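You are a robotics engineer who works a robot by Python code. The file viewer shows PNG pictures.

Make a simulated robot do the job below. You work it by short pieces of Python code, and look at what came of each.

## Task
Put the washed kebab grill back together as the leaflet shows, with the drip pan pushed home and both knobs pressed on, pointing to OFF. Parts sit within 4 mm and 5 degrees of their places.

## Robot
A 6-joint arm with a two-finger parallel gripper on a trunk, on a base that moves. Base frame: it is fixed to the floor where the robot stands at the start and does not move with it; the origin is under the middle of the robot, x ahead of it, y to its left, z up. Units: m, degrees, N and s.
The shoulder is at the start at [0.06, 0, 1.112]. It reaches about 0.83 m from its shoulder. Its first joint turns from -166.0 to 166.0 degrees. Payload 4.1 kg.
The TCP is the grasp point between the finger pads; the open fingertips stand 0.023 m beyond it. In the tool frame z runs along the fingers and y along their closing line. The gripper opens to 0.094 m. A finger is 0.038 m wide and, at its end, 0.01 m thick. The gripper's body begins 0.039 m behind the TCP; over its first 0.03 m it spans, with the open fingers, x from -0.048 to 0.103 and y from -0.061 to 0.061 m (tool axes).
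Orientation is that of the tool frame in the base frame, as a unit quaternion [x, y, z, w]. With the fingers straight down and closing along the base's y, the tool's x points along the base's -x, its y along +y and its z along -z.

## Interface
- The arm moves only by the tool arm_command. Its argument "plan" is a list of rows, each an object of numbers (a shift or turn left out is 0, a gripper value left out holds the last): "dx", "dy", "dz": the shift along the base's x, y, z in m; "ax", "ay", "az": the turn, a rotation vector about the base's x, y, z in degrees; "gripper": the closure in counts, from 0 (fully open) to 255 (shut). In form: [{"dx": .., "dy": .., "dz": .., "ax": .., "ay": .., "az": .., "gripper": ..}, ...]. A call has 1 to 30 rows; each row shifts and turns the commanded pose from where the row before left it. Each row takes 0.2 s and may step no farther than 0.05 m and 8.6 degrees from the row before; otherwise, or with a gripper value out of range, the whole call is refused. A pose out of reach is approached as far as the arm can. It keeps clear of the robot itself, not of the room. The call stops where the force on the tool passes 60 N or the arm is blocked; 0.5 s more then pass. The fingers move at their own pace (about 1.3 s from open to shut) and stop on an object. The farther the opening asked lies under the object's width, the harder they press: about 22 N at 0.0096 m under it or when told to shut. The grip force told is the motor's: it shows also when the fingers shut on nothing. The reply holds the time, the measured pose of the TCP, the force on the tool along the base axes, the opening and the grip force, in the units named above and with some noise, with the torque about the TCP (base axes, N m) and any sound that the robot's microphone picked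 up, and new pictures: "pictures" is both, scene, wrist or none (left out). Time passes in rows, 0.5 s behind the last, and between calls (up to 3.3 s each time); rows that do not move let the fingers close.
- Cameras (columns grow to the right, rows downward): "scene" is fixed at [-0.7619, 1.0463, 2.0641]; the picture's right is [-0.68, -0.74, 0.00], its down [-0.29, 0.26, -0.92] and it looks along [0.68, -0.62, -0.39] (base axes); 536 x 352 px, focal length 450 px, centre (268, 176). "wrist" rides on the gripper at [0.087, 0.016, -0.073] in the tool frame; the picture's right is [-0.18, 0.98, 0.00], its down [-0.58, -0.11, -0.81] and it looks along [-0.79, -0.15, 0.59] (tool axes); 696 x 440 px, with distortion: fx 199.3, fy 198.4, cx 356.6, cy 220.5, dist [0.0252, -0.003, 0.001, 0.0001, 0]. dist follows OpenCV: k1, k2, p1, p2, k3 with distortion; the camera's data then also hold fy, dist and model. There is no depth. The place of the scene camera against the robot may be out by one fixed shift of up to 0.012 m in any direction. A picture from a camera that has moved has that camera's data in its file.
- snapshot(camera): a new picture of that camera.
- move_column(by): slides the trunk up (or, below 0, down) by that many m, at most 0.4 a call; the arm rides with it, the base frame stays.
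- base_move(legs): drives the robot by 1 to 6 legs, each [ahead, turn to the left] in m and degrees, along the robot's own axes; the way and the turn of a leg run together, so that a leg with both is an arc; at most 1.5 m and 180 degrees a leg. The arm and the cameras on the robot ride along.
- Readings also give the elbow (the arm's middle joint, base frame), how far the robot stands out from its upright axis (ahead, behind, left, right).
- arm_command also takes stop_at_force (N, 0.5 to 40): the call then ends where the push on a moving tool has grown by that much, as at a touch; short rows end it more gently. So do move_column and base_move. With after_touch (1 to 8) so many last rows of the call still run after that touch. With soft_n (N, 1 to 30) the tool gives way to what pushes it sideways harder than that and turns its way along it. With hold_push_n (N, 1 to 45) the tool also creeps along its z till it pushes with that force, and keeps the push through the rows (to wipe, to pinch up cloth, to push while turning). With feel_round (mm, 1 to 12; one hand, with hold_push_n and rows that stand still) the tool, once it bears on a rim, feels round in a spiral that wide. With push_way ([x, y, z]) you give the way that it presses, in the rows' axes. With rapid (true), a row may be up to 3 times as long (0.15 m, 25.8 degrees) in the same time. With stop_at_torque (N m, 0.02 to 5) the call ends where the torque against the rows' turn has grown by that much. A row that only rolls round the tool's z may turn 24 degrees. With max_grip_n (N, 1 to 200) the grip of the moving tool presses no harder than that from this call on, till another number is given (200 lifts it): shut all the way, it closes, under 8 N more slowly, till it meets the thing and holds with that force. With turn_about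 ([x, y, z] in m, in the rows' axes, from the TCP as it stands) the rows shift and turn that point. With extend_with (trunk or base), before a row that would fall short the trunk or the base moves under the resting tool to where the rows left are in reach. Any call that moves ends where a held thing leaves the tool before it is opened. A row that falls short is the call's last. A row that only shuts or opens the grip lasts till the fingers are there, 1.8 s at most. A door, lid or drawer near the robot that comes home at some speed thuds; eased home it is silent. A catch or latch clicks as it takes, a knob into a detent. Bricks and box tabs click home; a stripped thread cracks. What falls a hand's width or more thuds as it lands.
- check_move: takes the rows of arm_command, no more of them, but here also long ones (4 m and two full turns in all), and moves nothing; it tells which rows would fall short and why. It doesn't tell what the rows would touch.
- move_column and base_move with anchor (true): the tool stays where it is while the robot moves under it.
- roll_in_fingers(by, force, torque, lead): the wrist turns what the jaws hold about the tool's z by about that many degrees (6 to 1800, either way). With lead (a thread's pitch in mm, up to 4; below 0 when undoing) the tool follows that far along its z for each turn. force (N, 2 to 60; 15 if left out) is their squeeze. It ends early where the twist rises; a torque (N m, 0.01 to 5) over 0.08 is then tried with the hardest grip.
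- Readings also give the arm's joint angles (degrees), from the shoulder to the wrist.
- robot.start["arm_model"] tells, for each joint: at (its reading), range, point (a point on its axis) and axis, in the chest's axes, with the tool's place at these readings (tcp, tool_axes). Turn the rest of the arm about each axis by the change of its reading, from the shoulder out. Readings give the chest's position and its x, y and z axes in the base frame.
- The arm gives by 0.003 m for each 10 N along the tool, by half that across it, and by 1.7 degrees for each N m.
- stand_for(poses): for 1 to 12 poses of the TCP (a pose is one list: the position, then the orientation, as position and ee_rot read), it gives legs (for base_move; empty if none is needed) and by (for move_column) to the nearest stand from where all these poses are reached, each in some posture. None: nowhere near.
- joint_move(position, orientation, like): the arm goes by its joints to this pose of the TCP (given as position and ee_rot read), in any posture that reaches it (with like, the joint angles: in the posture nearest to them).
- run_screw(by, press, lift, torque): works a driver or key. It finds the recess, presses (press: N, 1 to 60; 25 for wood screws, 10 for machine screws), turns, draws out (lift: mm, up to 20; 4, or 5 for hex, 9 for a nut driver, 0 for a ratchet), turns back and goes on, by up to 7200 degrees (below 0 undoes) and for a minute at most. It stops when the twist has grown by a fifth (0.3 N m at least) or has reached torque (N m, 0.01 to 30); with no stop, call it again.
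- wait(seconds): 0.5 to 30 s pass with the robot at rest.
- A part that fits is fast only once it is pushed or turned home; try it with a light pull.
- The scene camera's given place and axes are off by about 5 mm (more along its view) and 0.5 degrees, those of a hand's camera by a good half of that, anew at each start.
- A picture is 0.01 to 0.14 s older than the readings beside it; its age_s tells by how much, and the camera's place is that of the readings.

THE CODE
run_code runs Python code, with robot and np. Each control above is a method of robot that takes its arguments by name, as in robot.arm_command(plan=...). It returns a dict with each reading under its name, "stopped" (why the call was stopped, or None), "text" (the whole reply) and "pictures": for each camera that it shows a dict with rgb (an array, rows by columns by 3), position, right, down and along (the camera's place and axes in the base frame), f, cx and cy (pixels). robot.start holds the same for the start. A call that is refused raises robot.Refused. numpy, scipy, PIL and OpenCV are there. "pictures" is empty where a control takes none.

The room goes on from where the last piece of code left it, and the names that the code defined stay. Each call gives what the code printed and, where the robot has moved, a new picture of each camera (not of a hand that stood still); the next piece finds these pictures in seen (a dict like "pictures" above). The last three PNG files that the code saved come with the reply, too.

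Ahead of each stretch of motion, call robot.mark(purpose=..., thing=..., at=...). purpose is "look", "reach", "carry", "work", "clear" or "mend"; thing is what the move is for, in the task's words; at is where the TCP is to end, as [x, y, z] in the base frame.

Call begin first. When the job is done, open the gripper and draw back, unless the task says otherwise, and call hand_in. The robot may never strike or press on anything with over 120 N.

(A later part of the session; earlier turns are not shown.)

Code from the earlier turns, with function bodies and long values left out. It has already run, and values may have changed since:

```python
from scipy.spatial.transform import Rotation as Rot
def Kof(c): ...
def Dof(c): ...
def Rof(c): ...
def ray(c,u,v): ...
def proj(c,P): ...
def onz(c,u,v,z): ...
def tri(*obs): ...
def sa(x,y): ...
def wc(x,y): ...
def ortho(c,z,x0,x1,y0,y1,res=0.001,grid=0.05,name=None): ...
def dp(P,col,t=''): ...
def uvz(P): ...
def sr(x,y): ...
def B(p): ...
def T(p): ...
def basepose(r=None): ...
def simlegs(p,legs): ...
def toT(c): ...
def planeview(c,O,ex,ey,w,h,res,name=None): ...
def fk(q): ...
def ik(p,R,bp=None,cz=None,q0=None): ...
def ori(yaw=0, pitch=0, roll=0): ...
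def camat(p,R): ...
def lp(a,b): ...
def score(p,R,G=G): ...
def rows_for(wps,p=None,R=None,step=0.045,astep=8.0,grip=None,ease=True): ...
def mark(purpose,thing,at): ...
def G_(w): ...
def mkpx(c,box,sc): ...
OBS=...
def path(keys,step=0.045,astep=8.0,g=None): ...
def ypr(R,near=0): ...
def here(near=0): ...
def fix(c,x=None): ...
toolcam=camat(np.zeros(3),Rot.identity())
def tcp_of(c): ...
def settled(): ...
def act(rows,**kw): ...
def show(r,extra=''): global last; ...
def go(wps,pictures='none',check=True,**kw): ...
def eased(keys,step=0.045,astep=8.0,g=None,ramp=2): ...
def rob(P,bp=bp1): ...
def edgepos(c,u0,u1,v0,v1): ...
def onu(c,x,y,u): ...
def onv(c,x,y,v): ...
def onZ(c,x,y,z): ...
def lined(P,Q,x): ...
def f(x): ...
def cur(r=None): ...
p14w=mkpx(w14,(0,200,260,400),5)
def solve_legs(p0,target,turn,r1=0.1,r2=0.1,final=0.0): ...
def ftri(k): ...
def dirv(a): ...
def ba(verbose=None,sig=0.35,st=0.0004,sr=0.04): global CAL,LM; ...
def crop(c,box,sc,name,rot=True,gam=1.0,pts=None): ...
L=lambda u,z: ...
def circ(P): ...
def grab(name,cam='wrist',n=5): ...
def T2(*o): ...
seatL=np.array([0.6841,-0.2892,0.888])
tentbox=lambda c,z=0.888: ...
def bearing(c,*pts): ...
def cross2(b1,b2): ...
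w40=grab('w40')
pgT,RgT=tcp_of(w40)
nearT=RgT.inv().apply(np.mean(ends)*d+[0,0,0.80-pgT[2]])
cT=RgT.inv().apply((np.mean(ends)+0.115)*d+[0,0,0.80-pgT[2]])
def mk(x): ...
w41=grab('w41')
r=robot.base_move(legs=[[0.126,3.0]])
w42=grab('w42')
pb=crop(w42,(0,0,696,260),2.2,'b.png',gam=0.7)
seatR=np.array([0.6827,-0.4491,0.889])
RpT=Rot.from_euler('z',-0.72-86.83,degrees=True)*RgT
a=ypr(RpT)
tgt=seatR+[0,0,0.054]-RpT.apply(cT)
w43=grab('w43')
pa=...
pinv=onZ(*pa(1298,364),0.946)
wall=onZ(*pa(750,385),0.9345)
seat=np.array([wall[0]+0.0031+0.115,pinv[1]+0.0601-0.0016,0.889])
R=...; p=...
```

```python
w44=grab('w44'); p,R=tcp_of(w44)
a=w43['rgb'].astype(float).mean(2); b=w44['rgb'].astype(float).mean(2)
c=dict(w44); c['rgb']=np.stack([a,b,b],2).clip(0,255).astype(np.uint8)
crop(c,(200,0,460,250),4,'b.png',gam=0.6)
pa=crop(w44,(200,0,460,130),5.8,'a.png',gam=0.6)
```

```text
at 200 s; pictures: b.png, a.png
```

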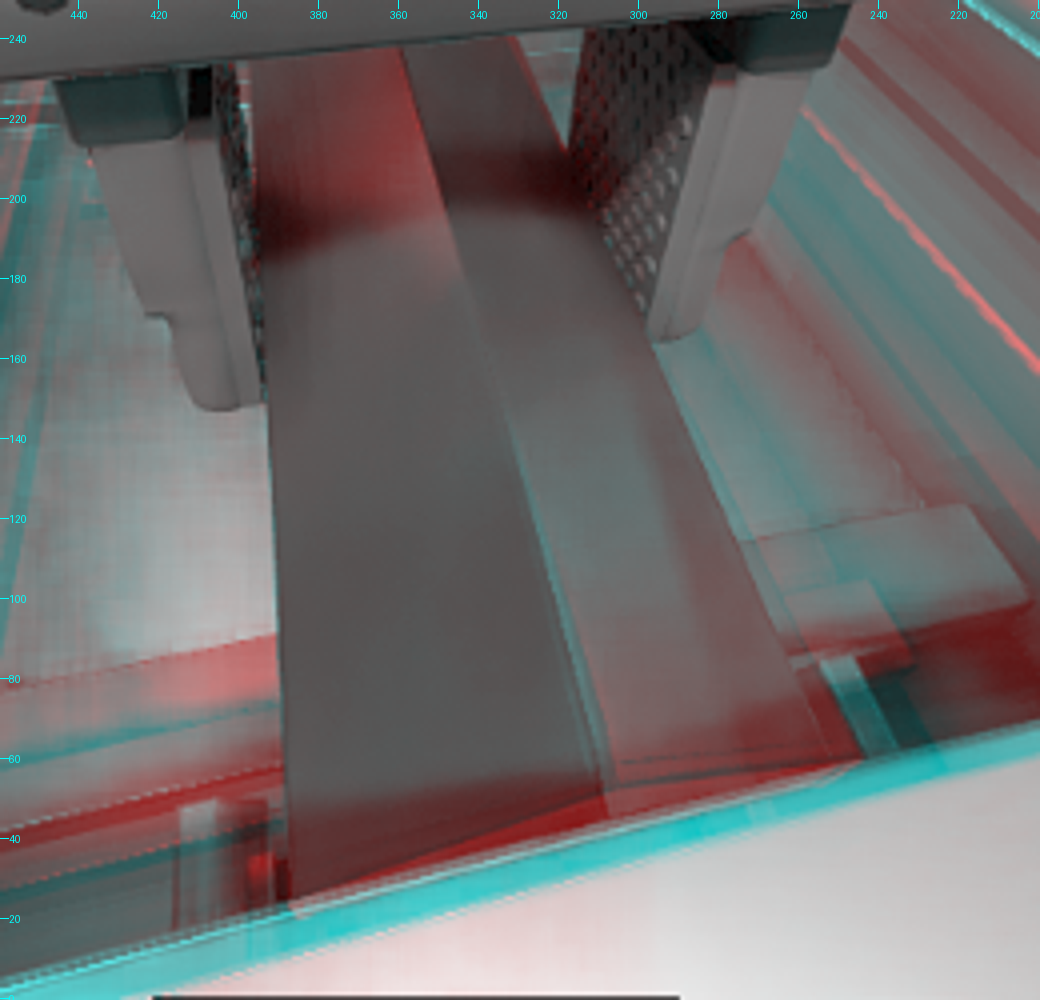

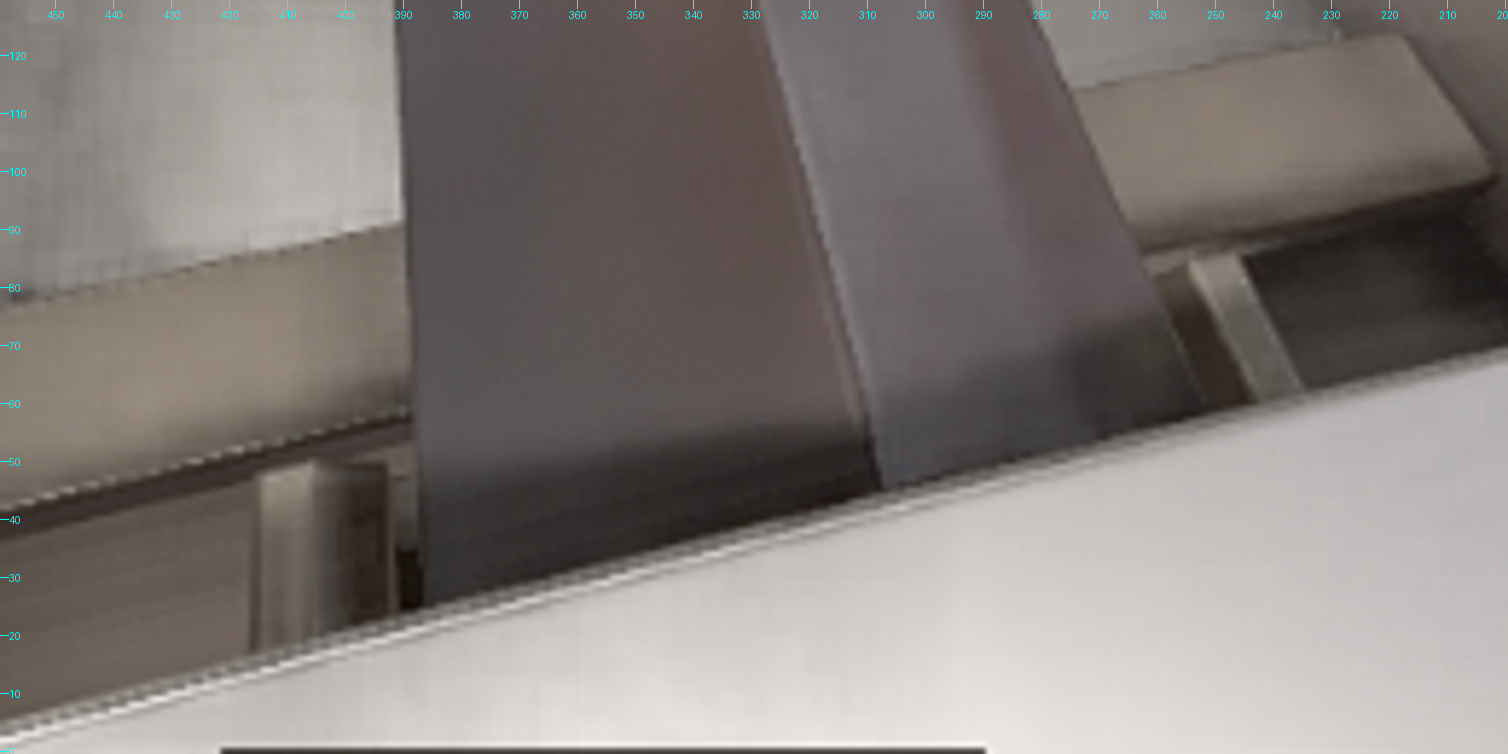

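```python
def onTy(x,y):
    o,d=ray(fix(toolcam),x[1],x[2]); return o+d*(y-o[1])/d[1]
pb=crop(w44,(280,150,420,250),10,'b.png',gam=0.6); pc=crop(w43,(280,150,420,250),10,'c.png',gam=0.6)
p40a=mkpx(w40,(230,0,420,130),7)
for nm,pts,y,(pp,RR) in [('ridge now',[pa(766,0),pa(882,488)],0,(p,R)),('lip now',[pa(1030,0),pa(1205,400)],-0.028,(p,R)),('ridge before',[p40a(640,10),p40a(792,522)],0,(p,R)),('lip before',[p40a(992,10),p40a(1222,485)],-0.028,(p,R))]:
    P=np.array([pp+RR.apply(onTy(x,y)) for x in pts]); print(nm,P.round(4).tolist(),np.degrees(np.arctan2(P[0,2]-P[1,2],P[0,0]-P[1,0])))
print('cheeks',onZ(*pa(315,462),0.90),onZ(*pa(1188,258),0.90))
```

```text
ridge now [[0.5944, -0.4498, 0.9234], [0.5684, -0.4496, 0.9159]] 16.12328256778874
lip now [[0.5985, -0.4778, 0.9044], [0.5704, -0.4776, 0.9017]] 5.55796022210205
ridge before [[0.5947, -0.4498, 0.9216], [0.5699, -0.4496, 0.9215]] 0.13573484465173022
lip before [[0.596, -0.4778, 0.908], [0.5691, -0.4776, 0.9074]] 1.403506781982413
cheeks [ 0.5792 -0.4142  0.9   ] [ 0.5789 -0.4824  0.9   ]
at 200 s; pictures: b.png, c.png
```

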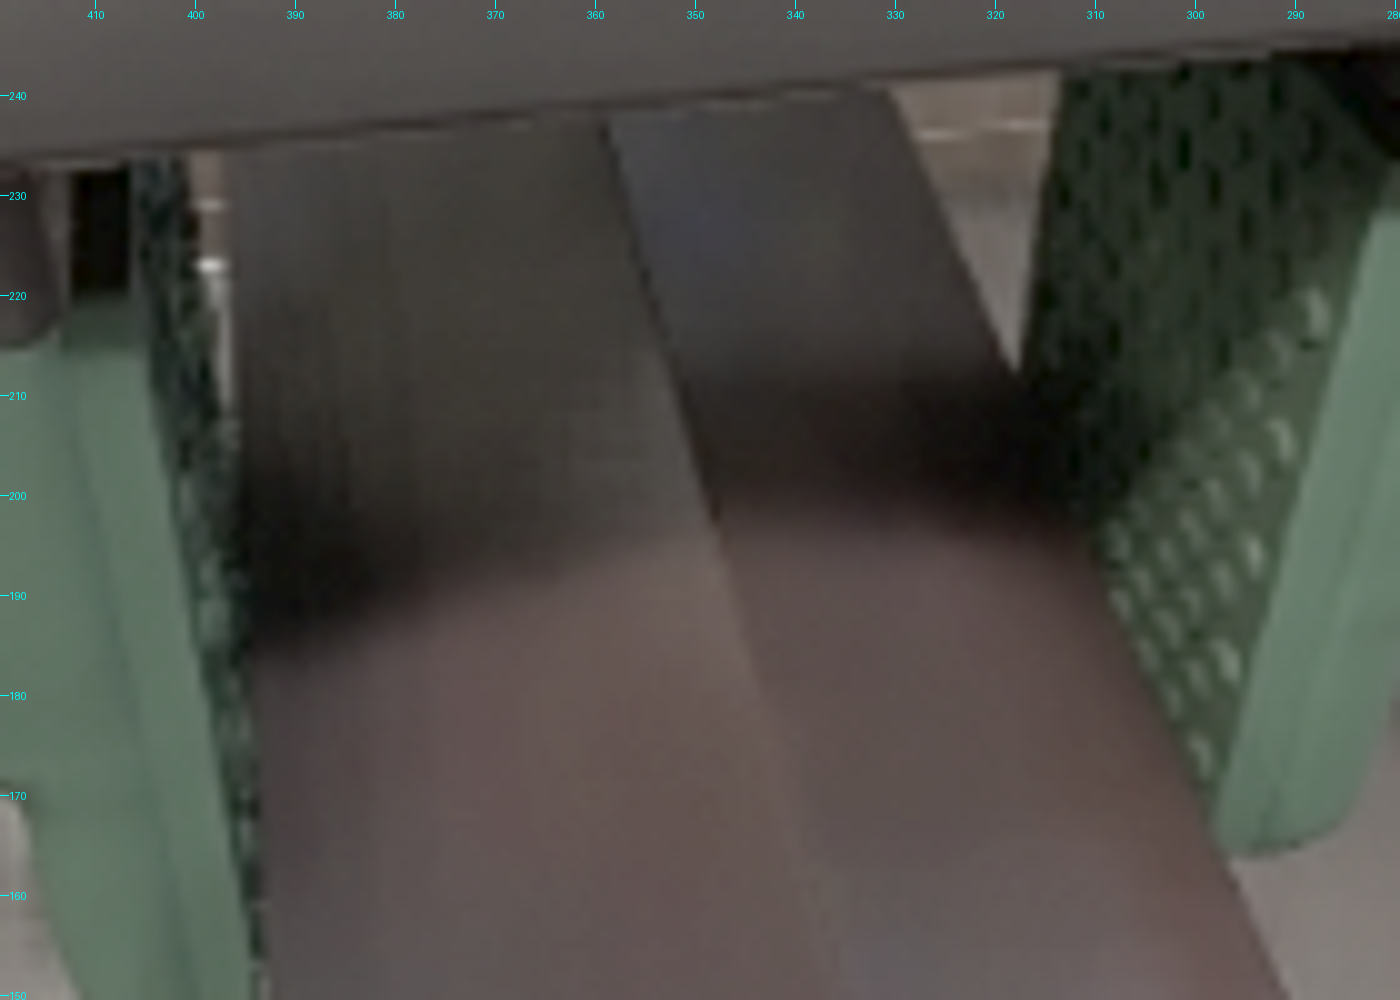

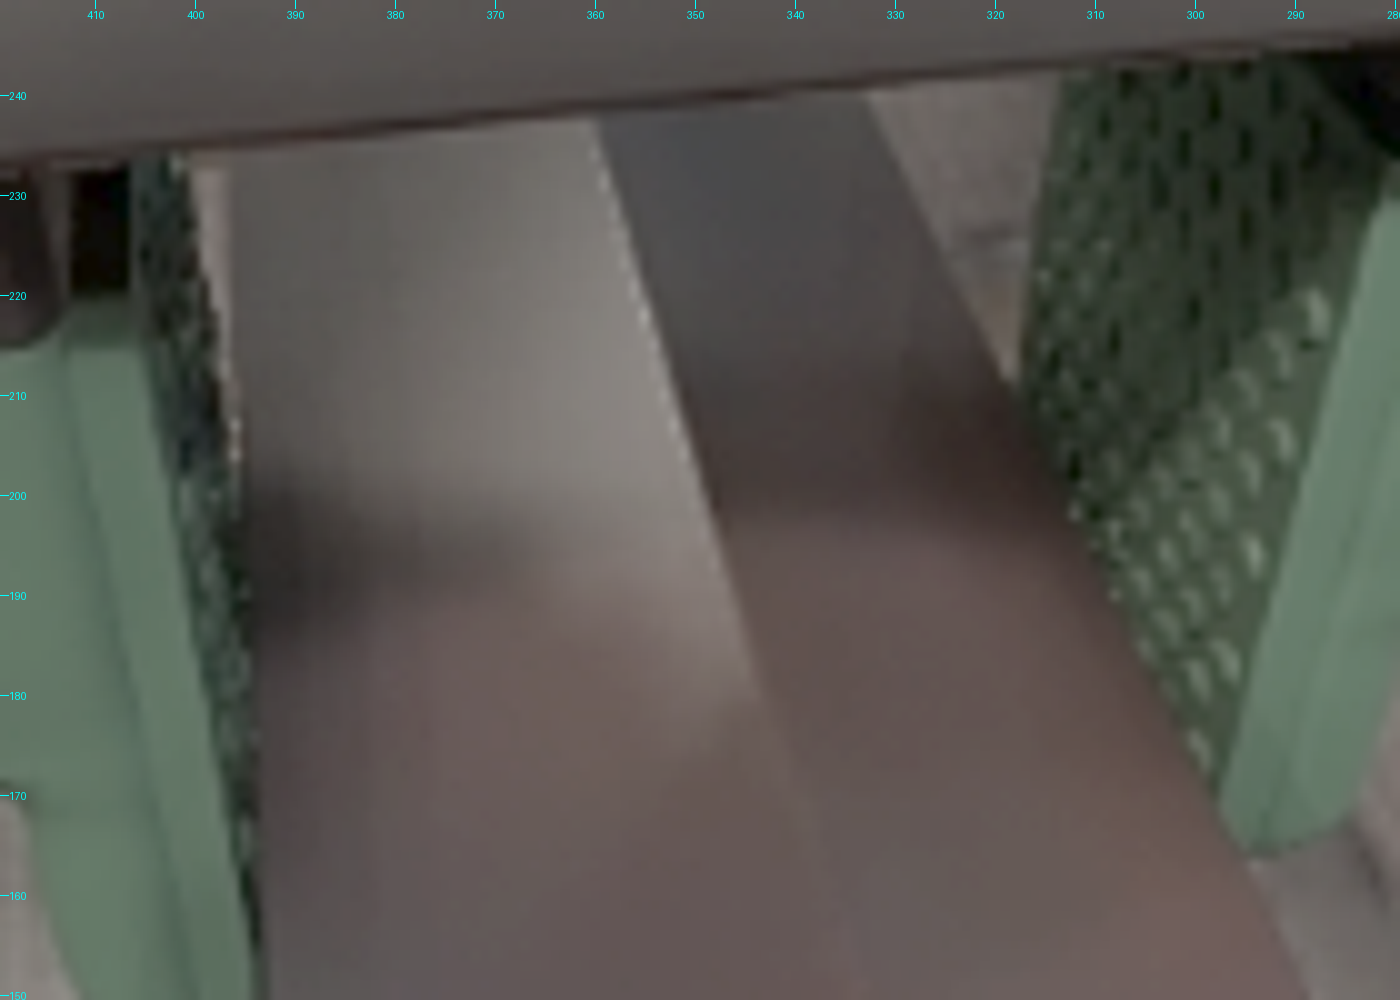

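```python
p,R=cur(); a=ypr(R)
piv=p+[0,0,-0.020]; Rd=Rot.from_rotvec([0,4.2,0],degrees=True); R2=Rot.from_euler('z',-0.2,degrees=True)*Rd*R; print(ypr(R2))
p2=piv+Rd.apply(p-piv)+[-0.0008,0.001,0]
go([(p2+[0,0,-0.001],R2,dict(astep=1.5)),(p2+[0,0,-0.014],R2)],step=0.002,stop_at_force=6)
p,R=cur(); print(p,ypr(R),'grip bottom',p[2]-0.0253)
w45=grab('w45'); pa=crop(w45,(200,0,460,250),5,'a.png',gam=0.6)
```

```text
[np.float64(-0.6783900529586433), np.float64(-7.961549026296629), np.float64(-0.07972217332644727)]
t 202.2 uvz [ 0.6422 -0.4483  0.9172] ypr [-0.55 -8.34 -0.03] F [ 0.4 -0.5 -1.8] M [ 0.    0.05 -0.01] open 0.0554 gf 21.9 q [47.5, 45.5, 0.0, 89.5, -7.9, 50.7, -42.4] cz 1.1123 stop stopped in row 9: the force on the tool changed by as much as was asked; the commanded pos 
[ 0.6427 -0.4482  0.9158] [np.float64(-0.4778870243745198), np.float64(-8.331221999462958), np.float64(0.061825665197759595)] grip bottom 0.8905499556317478
at 202 s; pictures: scene, wrist, a.png
```

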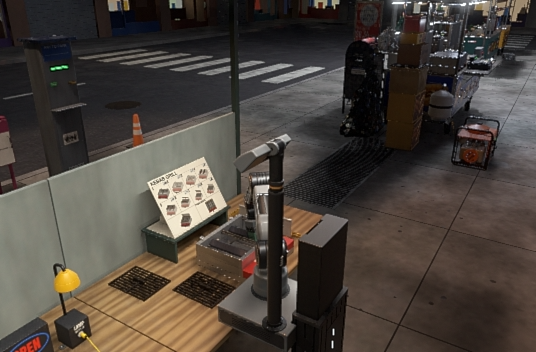

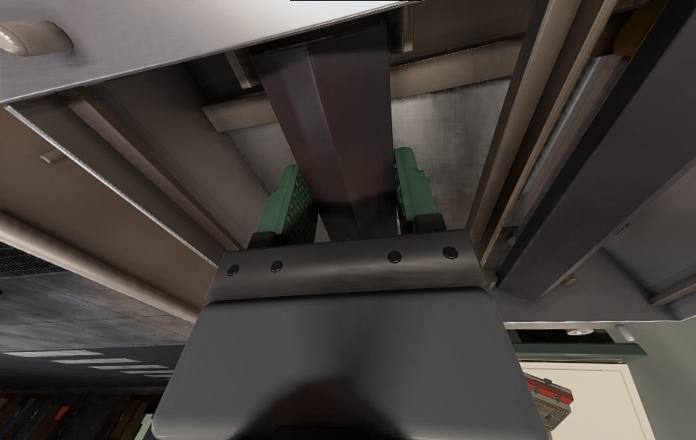

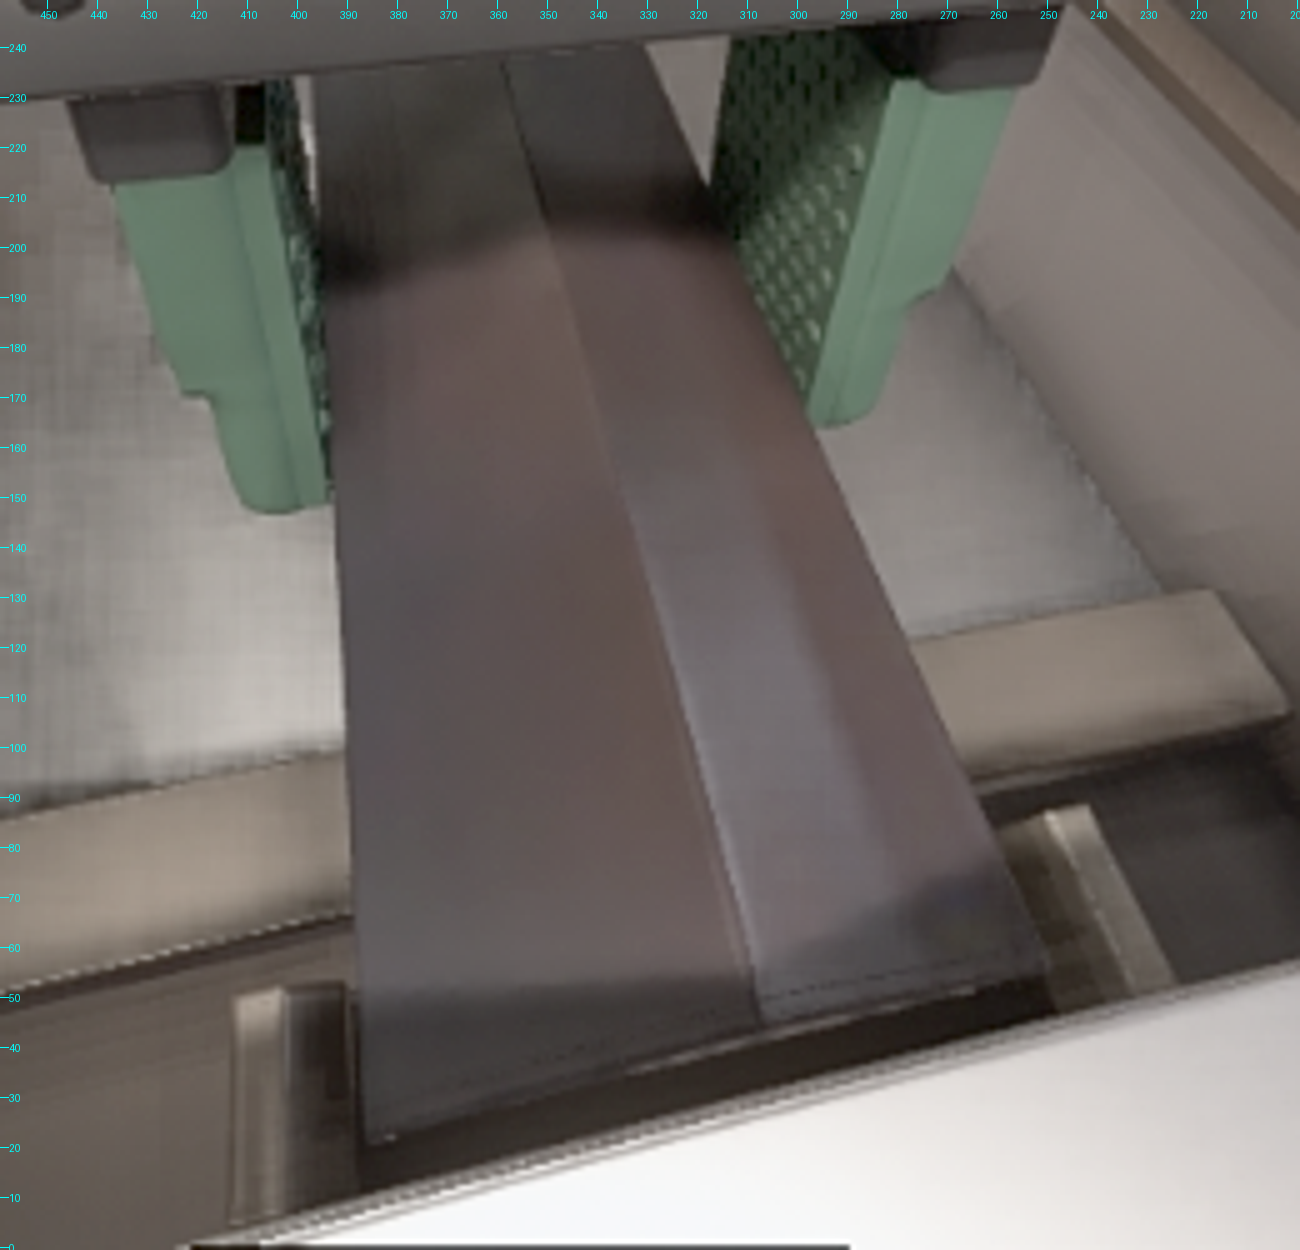

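```python
mark('clear','heat tent',[0.65,-0.38,1.04])
act([dict(z=-0.0007),dict(g=G_(0.072))])
h=here()
go(eased([h,[h[0],h[1],0.965]+h[3:],[0.635,-0.385,1.04,0,-6,0]],ramp=1,step=0.04))
w46=grab('w46')
pa=crop(w46,(130,0,580,260),3.4,'a.png',gam=0.7,pts=tentbox(seatL,0.889)+tentbox(seatR,0.889))
ortho(fix(w46),0.9345,0.53,0.84,-0.57,-0.17,res=0.0003,grid=0.02,name='b.png');
```

```text
t 203.1 uvz [ 0.643  -0.4488  0.9157] ypr [-0.43 -7.85  0.15] F [-0.3 -1.1 -0.2] M [-0.02  0.01 -0.02] open 0.0719 gf 0.0 q [47.6, 45.7, 0.0, 89.5, -7.4, 50.5, -42.8] cz 1.1124 stop None 
t 204.7 uvz [ 0.6336 -0.386   1.0434] ypr [-0.37 -6.09 -0.55] F [ 0.2 -0.4  0.4] M [-0.01  0.03  0.01] open 0.0719 gf 0.0 q [43.6, 23.6, 0.0, 101.6, -5.4, 58.9, -40.8] cz 1.1124 stop None
at 205 s; pictures: scene, wrist, a.png, b.png
```

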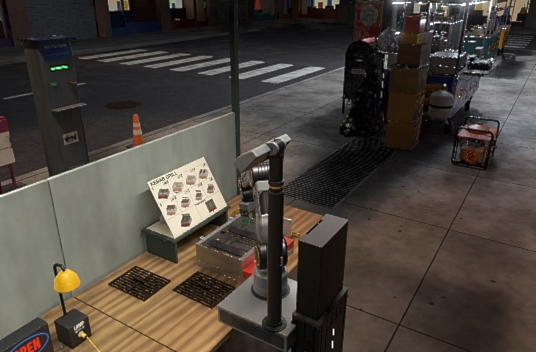

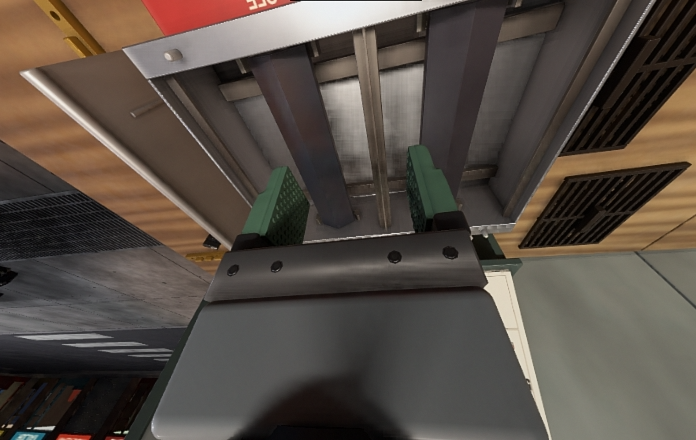

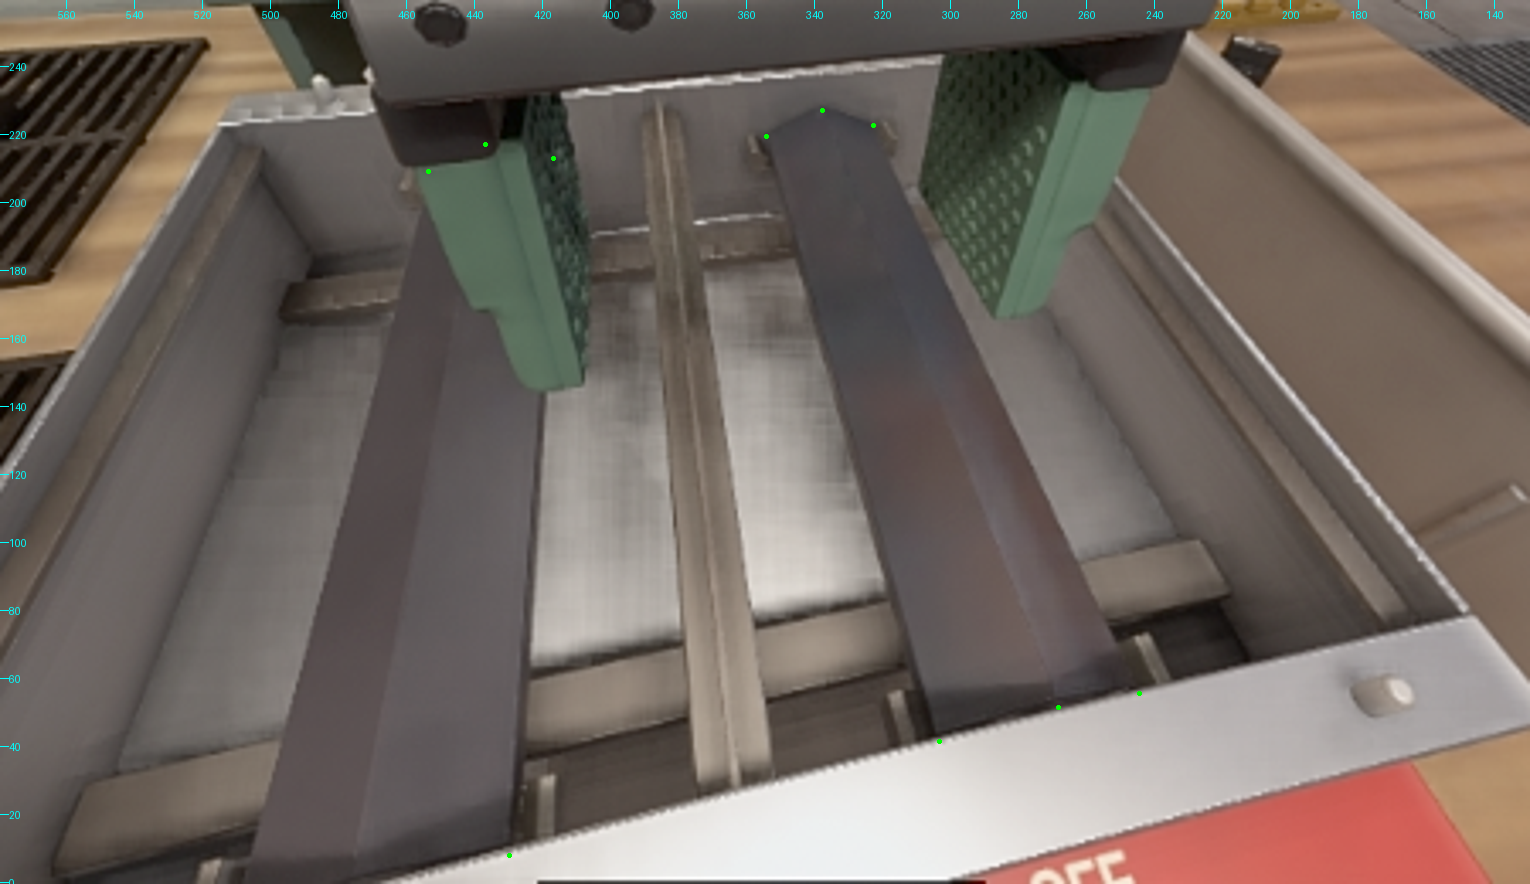

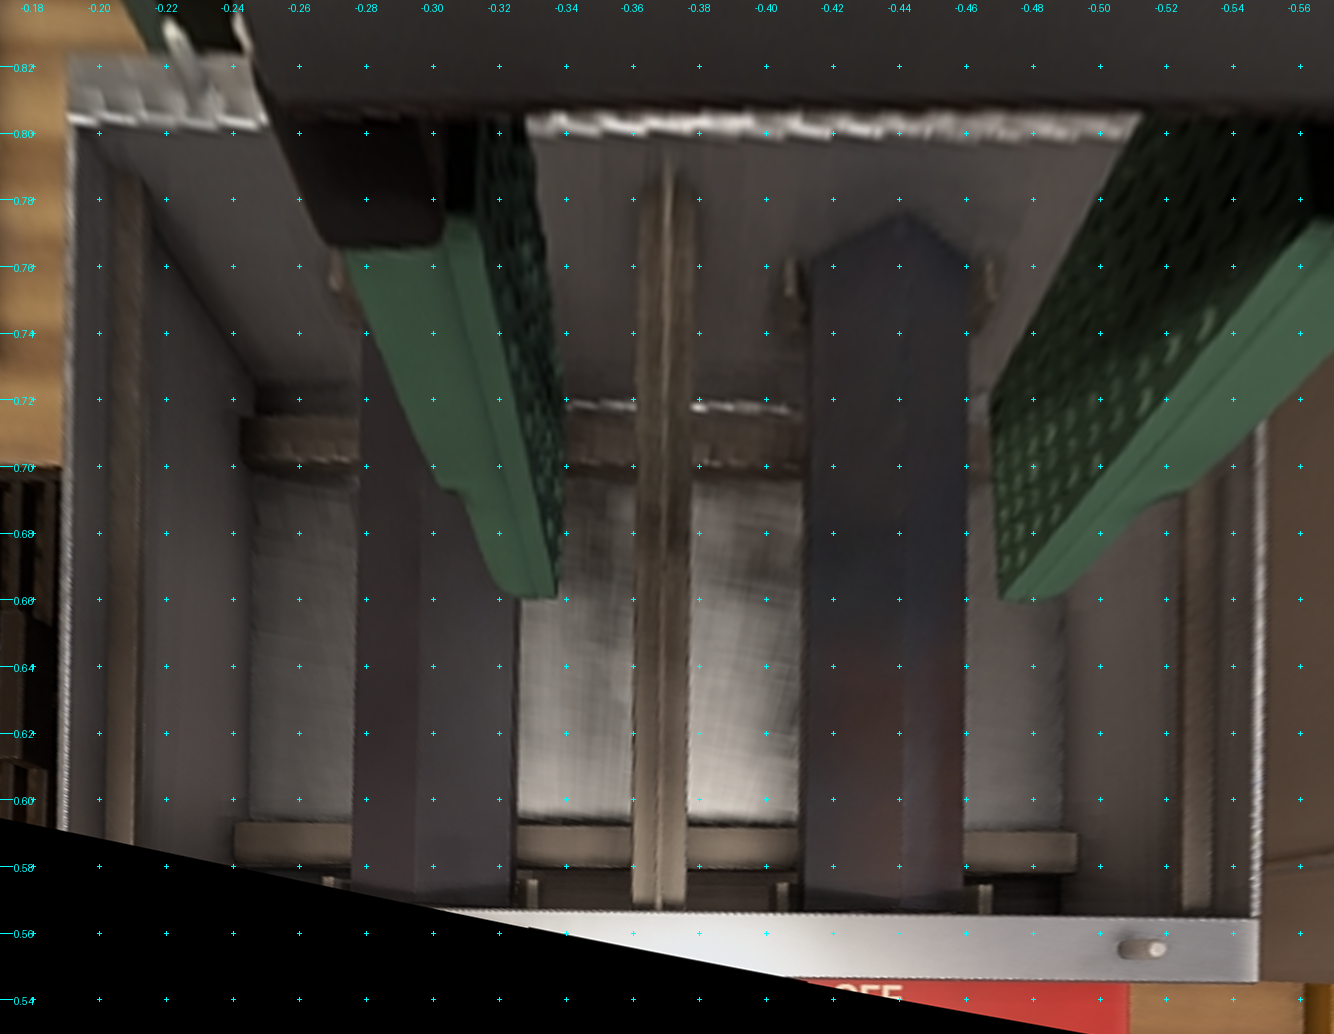

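```python
mark('reach','grate',[0.678,-0.073,0.836])
go(eased([here(),[0.63,-0.22,1.03,-1,-6,0],[0.635,-0.075,0.975,-2,-6,0]],ramp=1,g=G_(0.04)))
w47=grab('w47')
ortho(fix(w47),0.808,0.54,0.82,-0.19,0.05,res=0.00025,grid=0.02,name='a.png')
pb=crop(w47,(200,0,520,250),4.5,'b.png',gam=0.6)
```

```text
t 206.9 uvz [ 0.6349 -0.0777  0.975 ] ypr [-1.26 -5.89  0.07] F [-0.9 -0.  -0.5] M [-0.02 -0.02  0.04] open 0.0399 gf 0.1 q [1.2, 13.0, 0.0, 132.7, -0.1, 40.2, -0.4] cz 1.1124 stop None
at 207 s; pictures: scene, wrist, a.png, b.png
```

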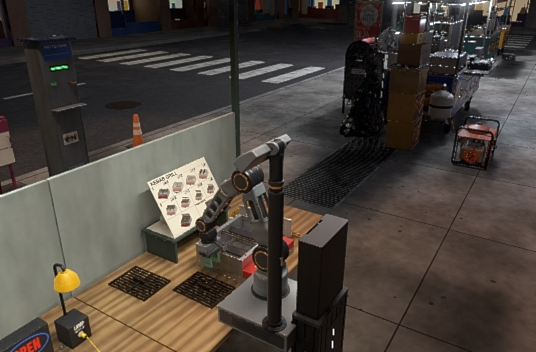

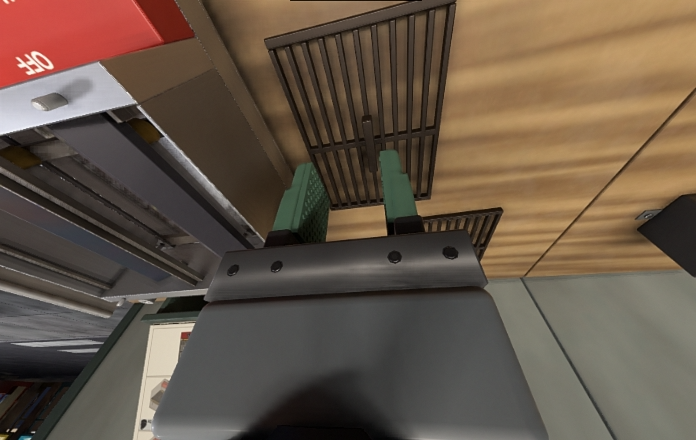

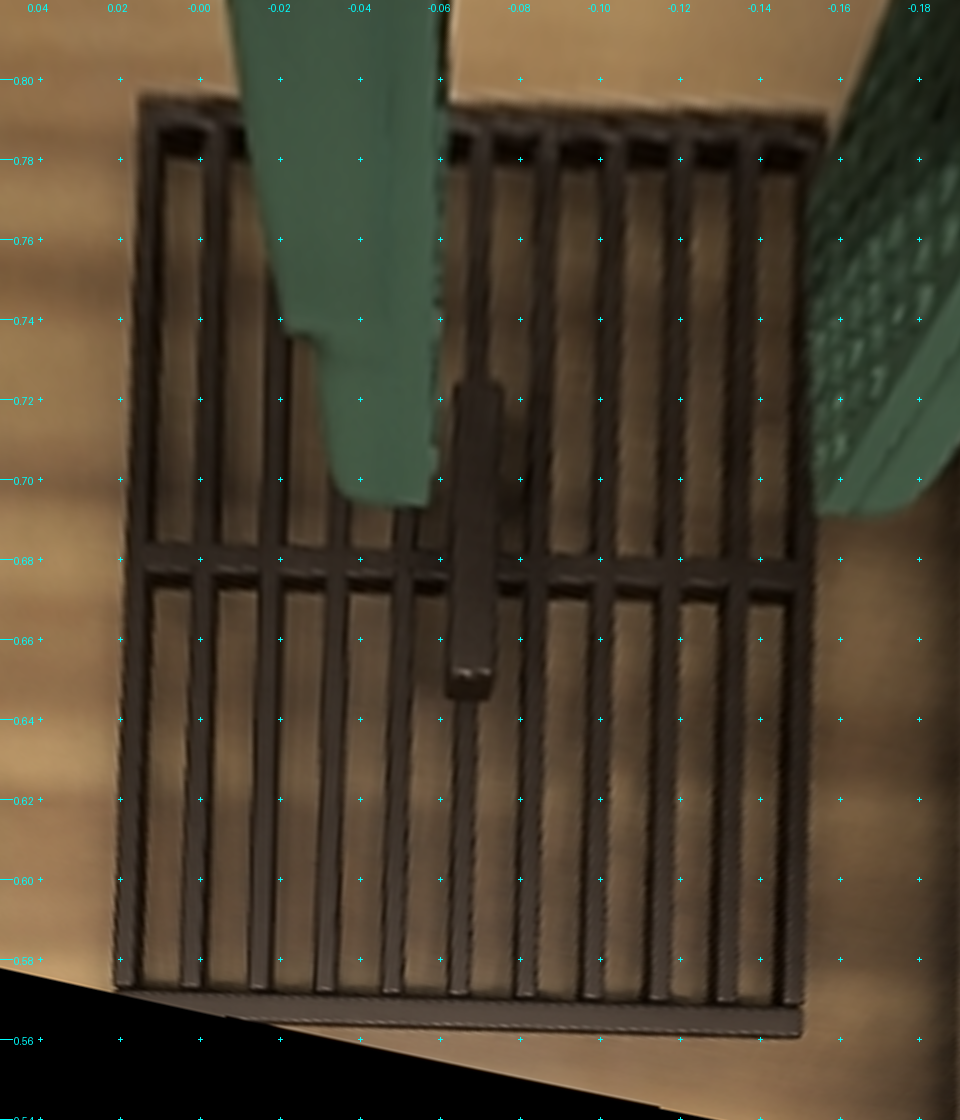

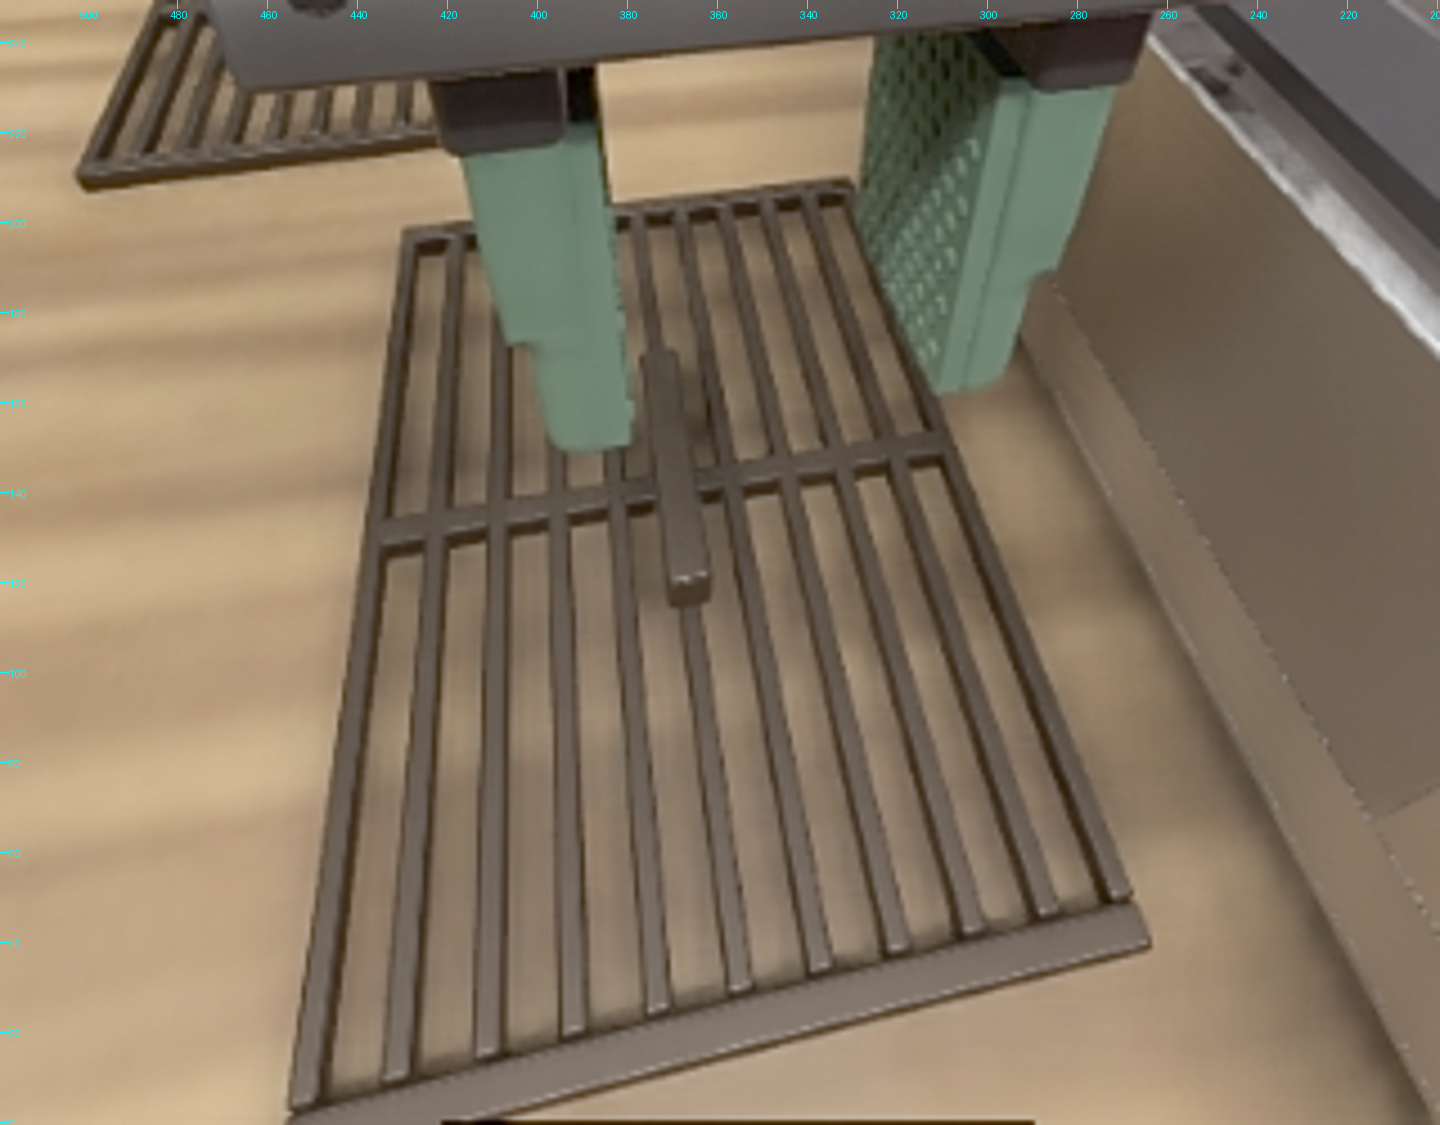

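```python
OBS['pinFLtop'].append((w47,37.5,103.5))
gG=np.array([0.678,-0.0673,0.8350])
go(eased([here(),[0.672,-0.068,0.89,-1.6,-5,0],[gG[0],gG[1],0.856,-1.6,-5,0]],step=0.035,ramp=1,g=G_(0.034)))
go([(gG,ori(-1.6,-5))],step=0.005,stop_at_force=4)
p,R=cur(); print(p,ypr(R),'lowest corner',(p+R.apply([-0.018,0,0.023])))
act([dict(g=255)])
w48=grab('w48'); pgG,RgG=tcp_of(w48); print(pgG,ypr(RgG))
ortho(fix(w48),0.808,0.54,0.76,-0.19,0.05,res=0.0002,grid=0.02,name='a.png');
```

```text
t 208.5 uvz [ 0.6804 -0.0678  0.858 ] ypr [-1.73 -4.72  0.13] F [-0.3  0.9  0.4] M [-0.03  0.02  0.  ] open 0.0336 gf 0.0 q [-0.5, 37.4, 0.0, 122.6, 0.6, 24.8, 1.1] cz 1.1124 stop None 
t 209.9 uvz [ 0.6785 -0.069   0.8345] ypr [-1.73 -4.72  0.13] F [ 0.2 -0.4 -0.6] M [-0.02 -0.02 -0.02] open 0.0336 gf 0.0 q [-0.4, 41.1, 0.0, 121.8, 0.6, 21.9, 1.0] cz 1.1124 stop None 
[ 0.6797 -0.068   0.8356] [np.float64(-1.7860231876790456), np.float64(-4.716747543834596), np.float64(0.20124273100481488)] lowest corner [ 0.6957 -0.0684  0.8112]
t 210.9 uvz [ 0.6786 -0.0689  0.8347] ypr [-1.74 -5.11 -0.17] F [ 0.6 -1.   1.4] M [-0.02  0.02  0.  ] open 0.012 gf 22.2 q [-0.5, 41.2, 0.0, 121.5, 0.1, 22.5, 1.5] cz 1.1124 stop None 
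   >> mean force: [-0.16, -0.24, 0.66]
[ 0.6782 -0.0669  0.8347] [np.float64(-1.7360620277802998), np.float64(-5.183239734805969), np.float64(-0.008350368388938174)]
at 211 s; pictures: scene, wrist, a.png
```

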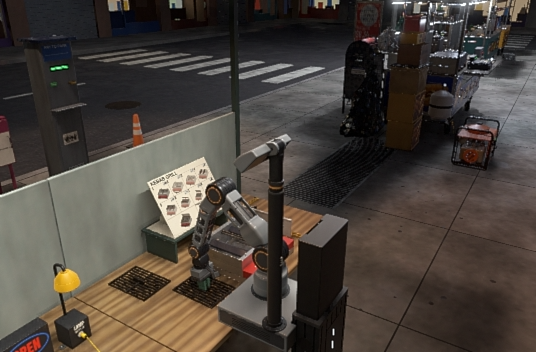

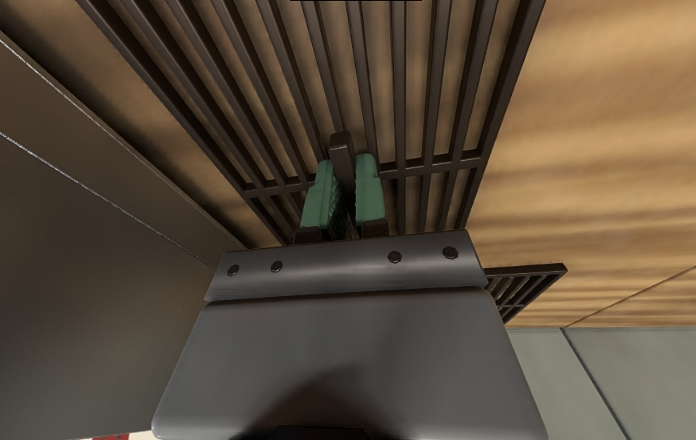

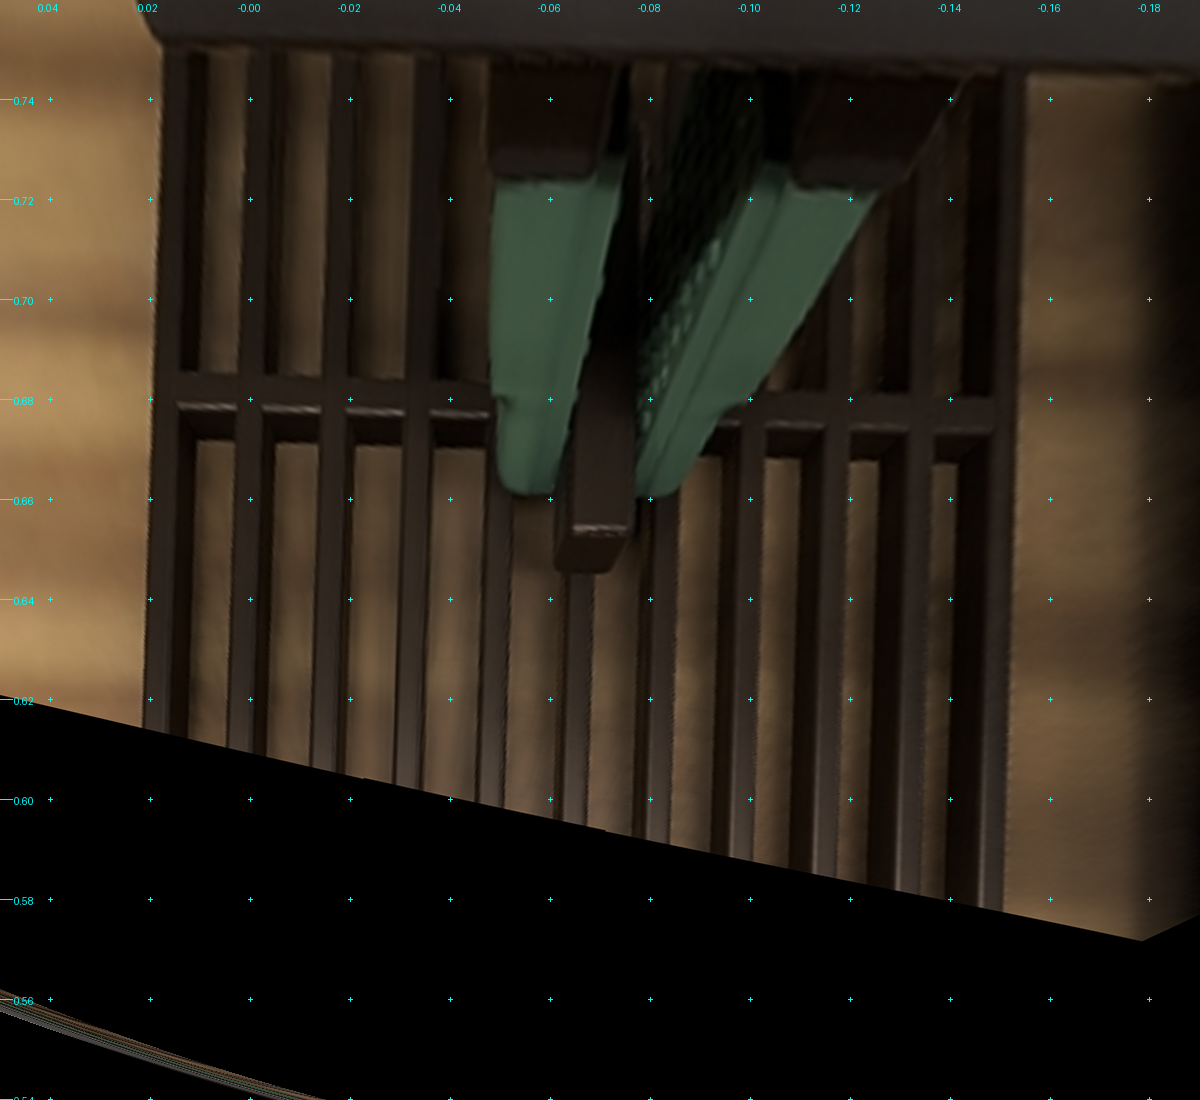

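```python
cG=RgG.inv().apply(np.array([0.6787,-0.0669,0.80])-pgG); print(cG)
RpG=Rot.from_euler('z',-0.72+1.72,degrees=True)*RgG; a=ypr(RpG)
seatGR=np.array([0.6828,-0.4586,0.919]); tgt=seatGR+[0,0,0.023]-RpG.apply(cG); print(tgt,a)
mark('carry','grate',[tgt[0],tgt[1],0.954])
h=here()
wp=eased([h,[h[0],h[1]+0.002,0.92]+h[3:],[0.68,-0.09,0.998]+a,[0.681,-0.2,1.012]+a,[tgt[0],-0.42,1.008]+a,[tgt[0],tgt[1],0.995]+a,list(tgt)+a],step=0.035,ramp=2); print(len(wp))
for p,R,o in wp[4:10]: print(p, 'right edge',p[1]-0.086,'bottom',p[2]-0.0347)
go(wp); w49=grab('w49'); p,R=tcp_of(w49); print(p,ypr(R),'centre',p+R.apply(cG))
pa=crop(w49,(40,0,600,250),2.7,'a.png',gam=0.6)
```

```text
[-0.0037  0.      0.0346]
[ 0.6823 -0.4586  0.9767] [np.float64(-0.7360620277802996), np.float64(-5.183239734805969), np.float64(-0.008350368388938123)]
19
[ 0.6789 -0.0726  0.966 ] right edge -0.15858569772902864 bottom 0.9312694326860054
[ 0.6799 -0.0868  0.9955] right edge -0.17275080158150014 bottom 0.9608032551363578
[ 0.6804 -0.1178  1.0054] right edge -0.20382584363582718 bottom 0.9707368317905072
[ 0.6807 -0.1506  1.0096] right edge -0.23657333874055833 bottom 0.9748706443663238
[ 0.6809 -0.1835  1.0117] right edge -0.2695162201086436 bottom 0.9769854151173671
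[ 0.6811 -0.2165  1.012 ] right edge -0.3025263146890733 bottom 0.9772852863153434
t 215.3 uvz [ 0.6823 -0.4613  0.9788] ypr [-0.81 -5.19  0.11] F [  0.1  -0.2 -10.5] M [0.03 0.01 0.03] open 0.012 gf 21.7 q [46.0, 43.5, 0.0, 80.6, -4.2, 59.7, -43.6] cz 1.1123 stop None 
[ 0.6829 -0.4591  0.9775] [np.float64(-0.7599275626630709), np.float64(-5.308799605607188), np.float64(0.1914218178172932)] centre [ 0.6834 -0.459   0.9428]
at 215 s; pictures: scene, wrist, a.png
```

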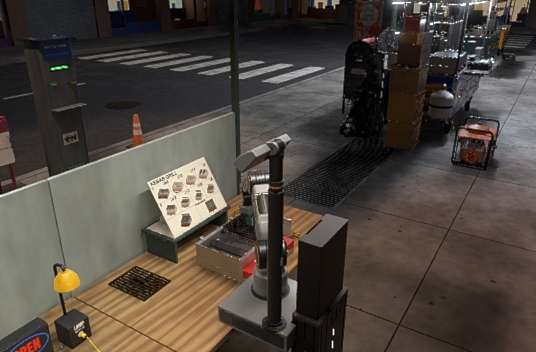

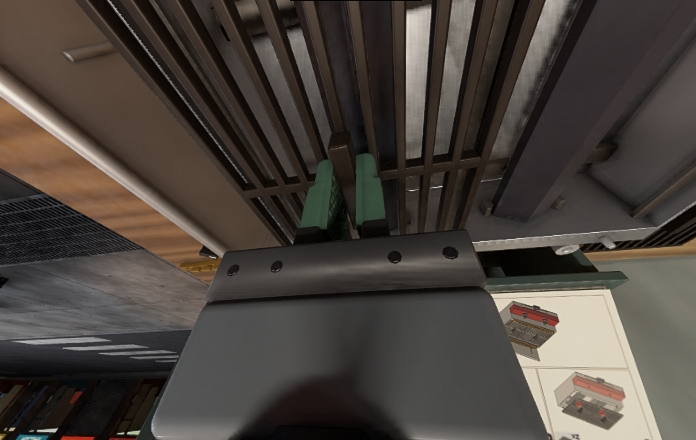

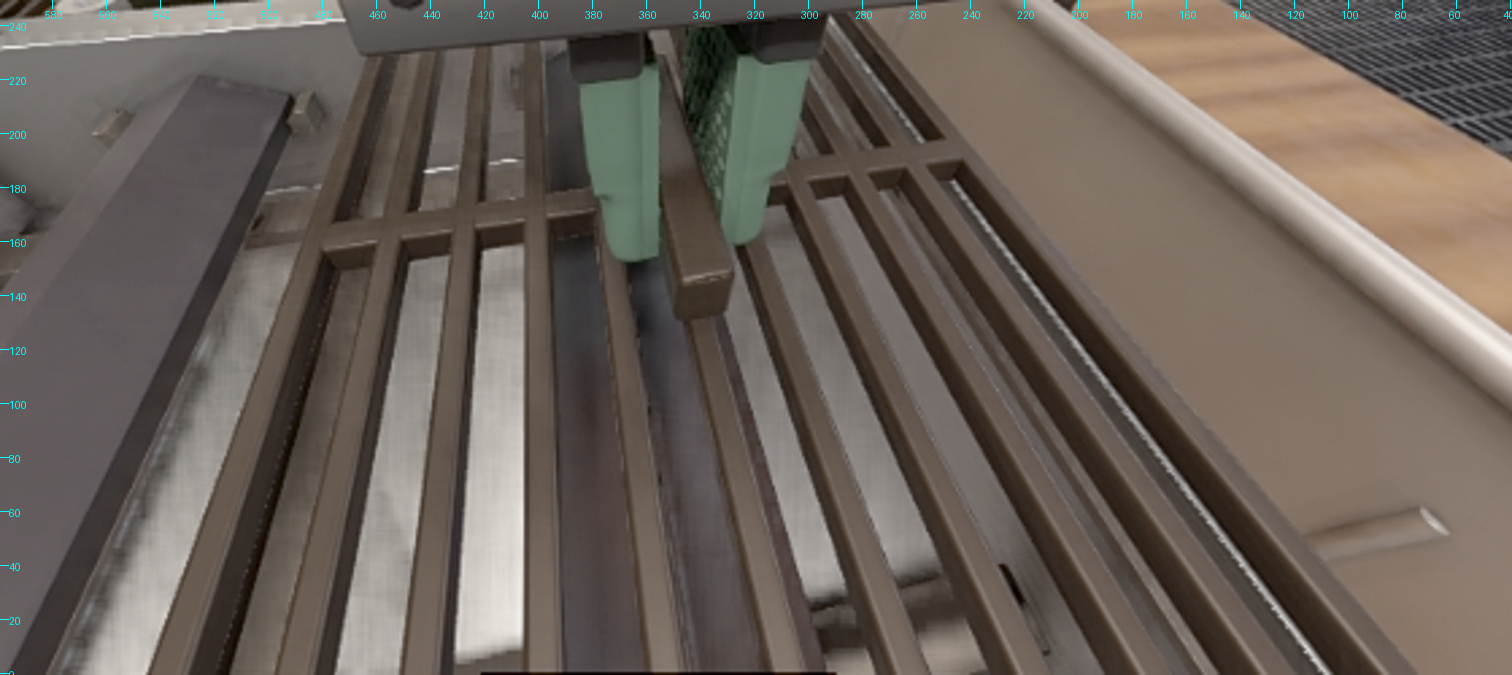

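```python
pb=crop(w49,(480,180,660,280),8,'b.png',gam=0.7,pts=[LM['sockL'],LM['rimpinBL']]+[[0.8022+(v+0.289)*0.0125,v,0.9345] for v in np.linspace(-0.36,-0.2,9)])
W=[onZ(*pa(*xy),0.9345) for xy in [(1320,666),(1150,442),(965,200),(900,115)]]; print(np.array(W))
print('grate right edge',[ (p+R.apply(cG)+a*dirv(-0.74)-0.086*dirv(89.26)).round(4).tolist() for a in(-0.1,0,0.05)])
print('front bar back edge',onZ(*pa(900,586),0.857), 'expected',0.5979+0.0085)
```

```text
[[ 0.5849 -0.5452  0.9345]
 [ 0.6158 -0.5457  0.9345]
 [ 0.6763 -0.546   0.9345]
 [ 0.7116 -0.546   0.9345]]
grate right edge [[0.5823, -0.5437, 0.9428], [0.6823, -0.545, 0.9428], [0.7323, -0.5456, 0.9428]]
front bar back edge [ 0.608  -0.5114  0.857 ] expected 0.6063999999999999
at 215 s; pictures: b.png
```

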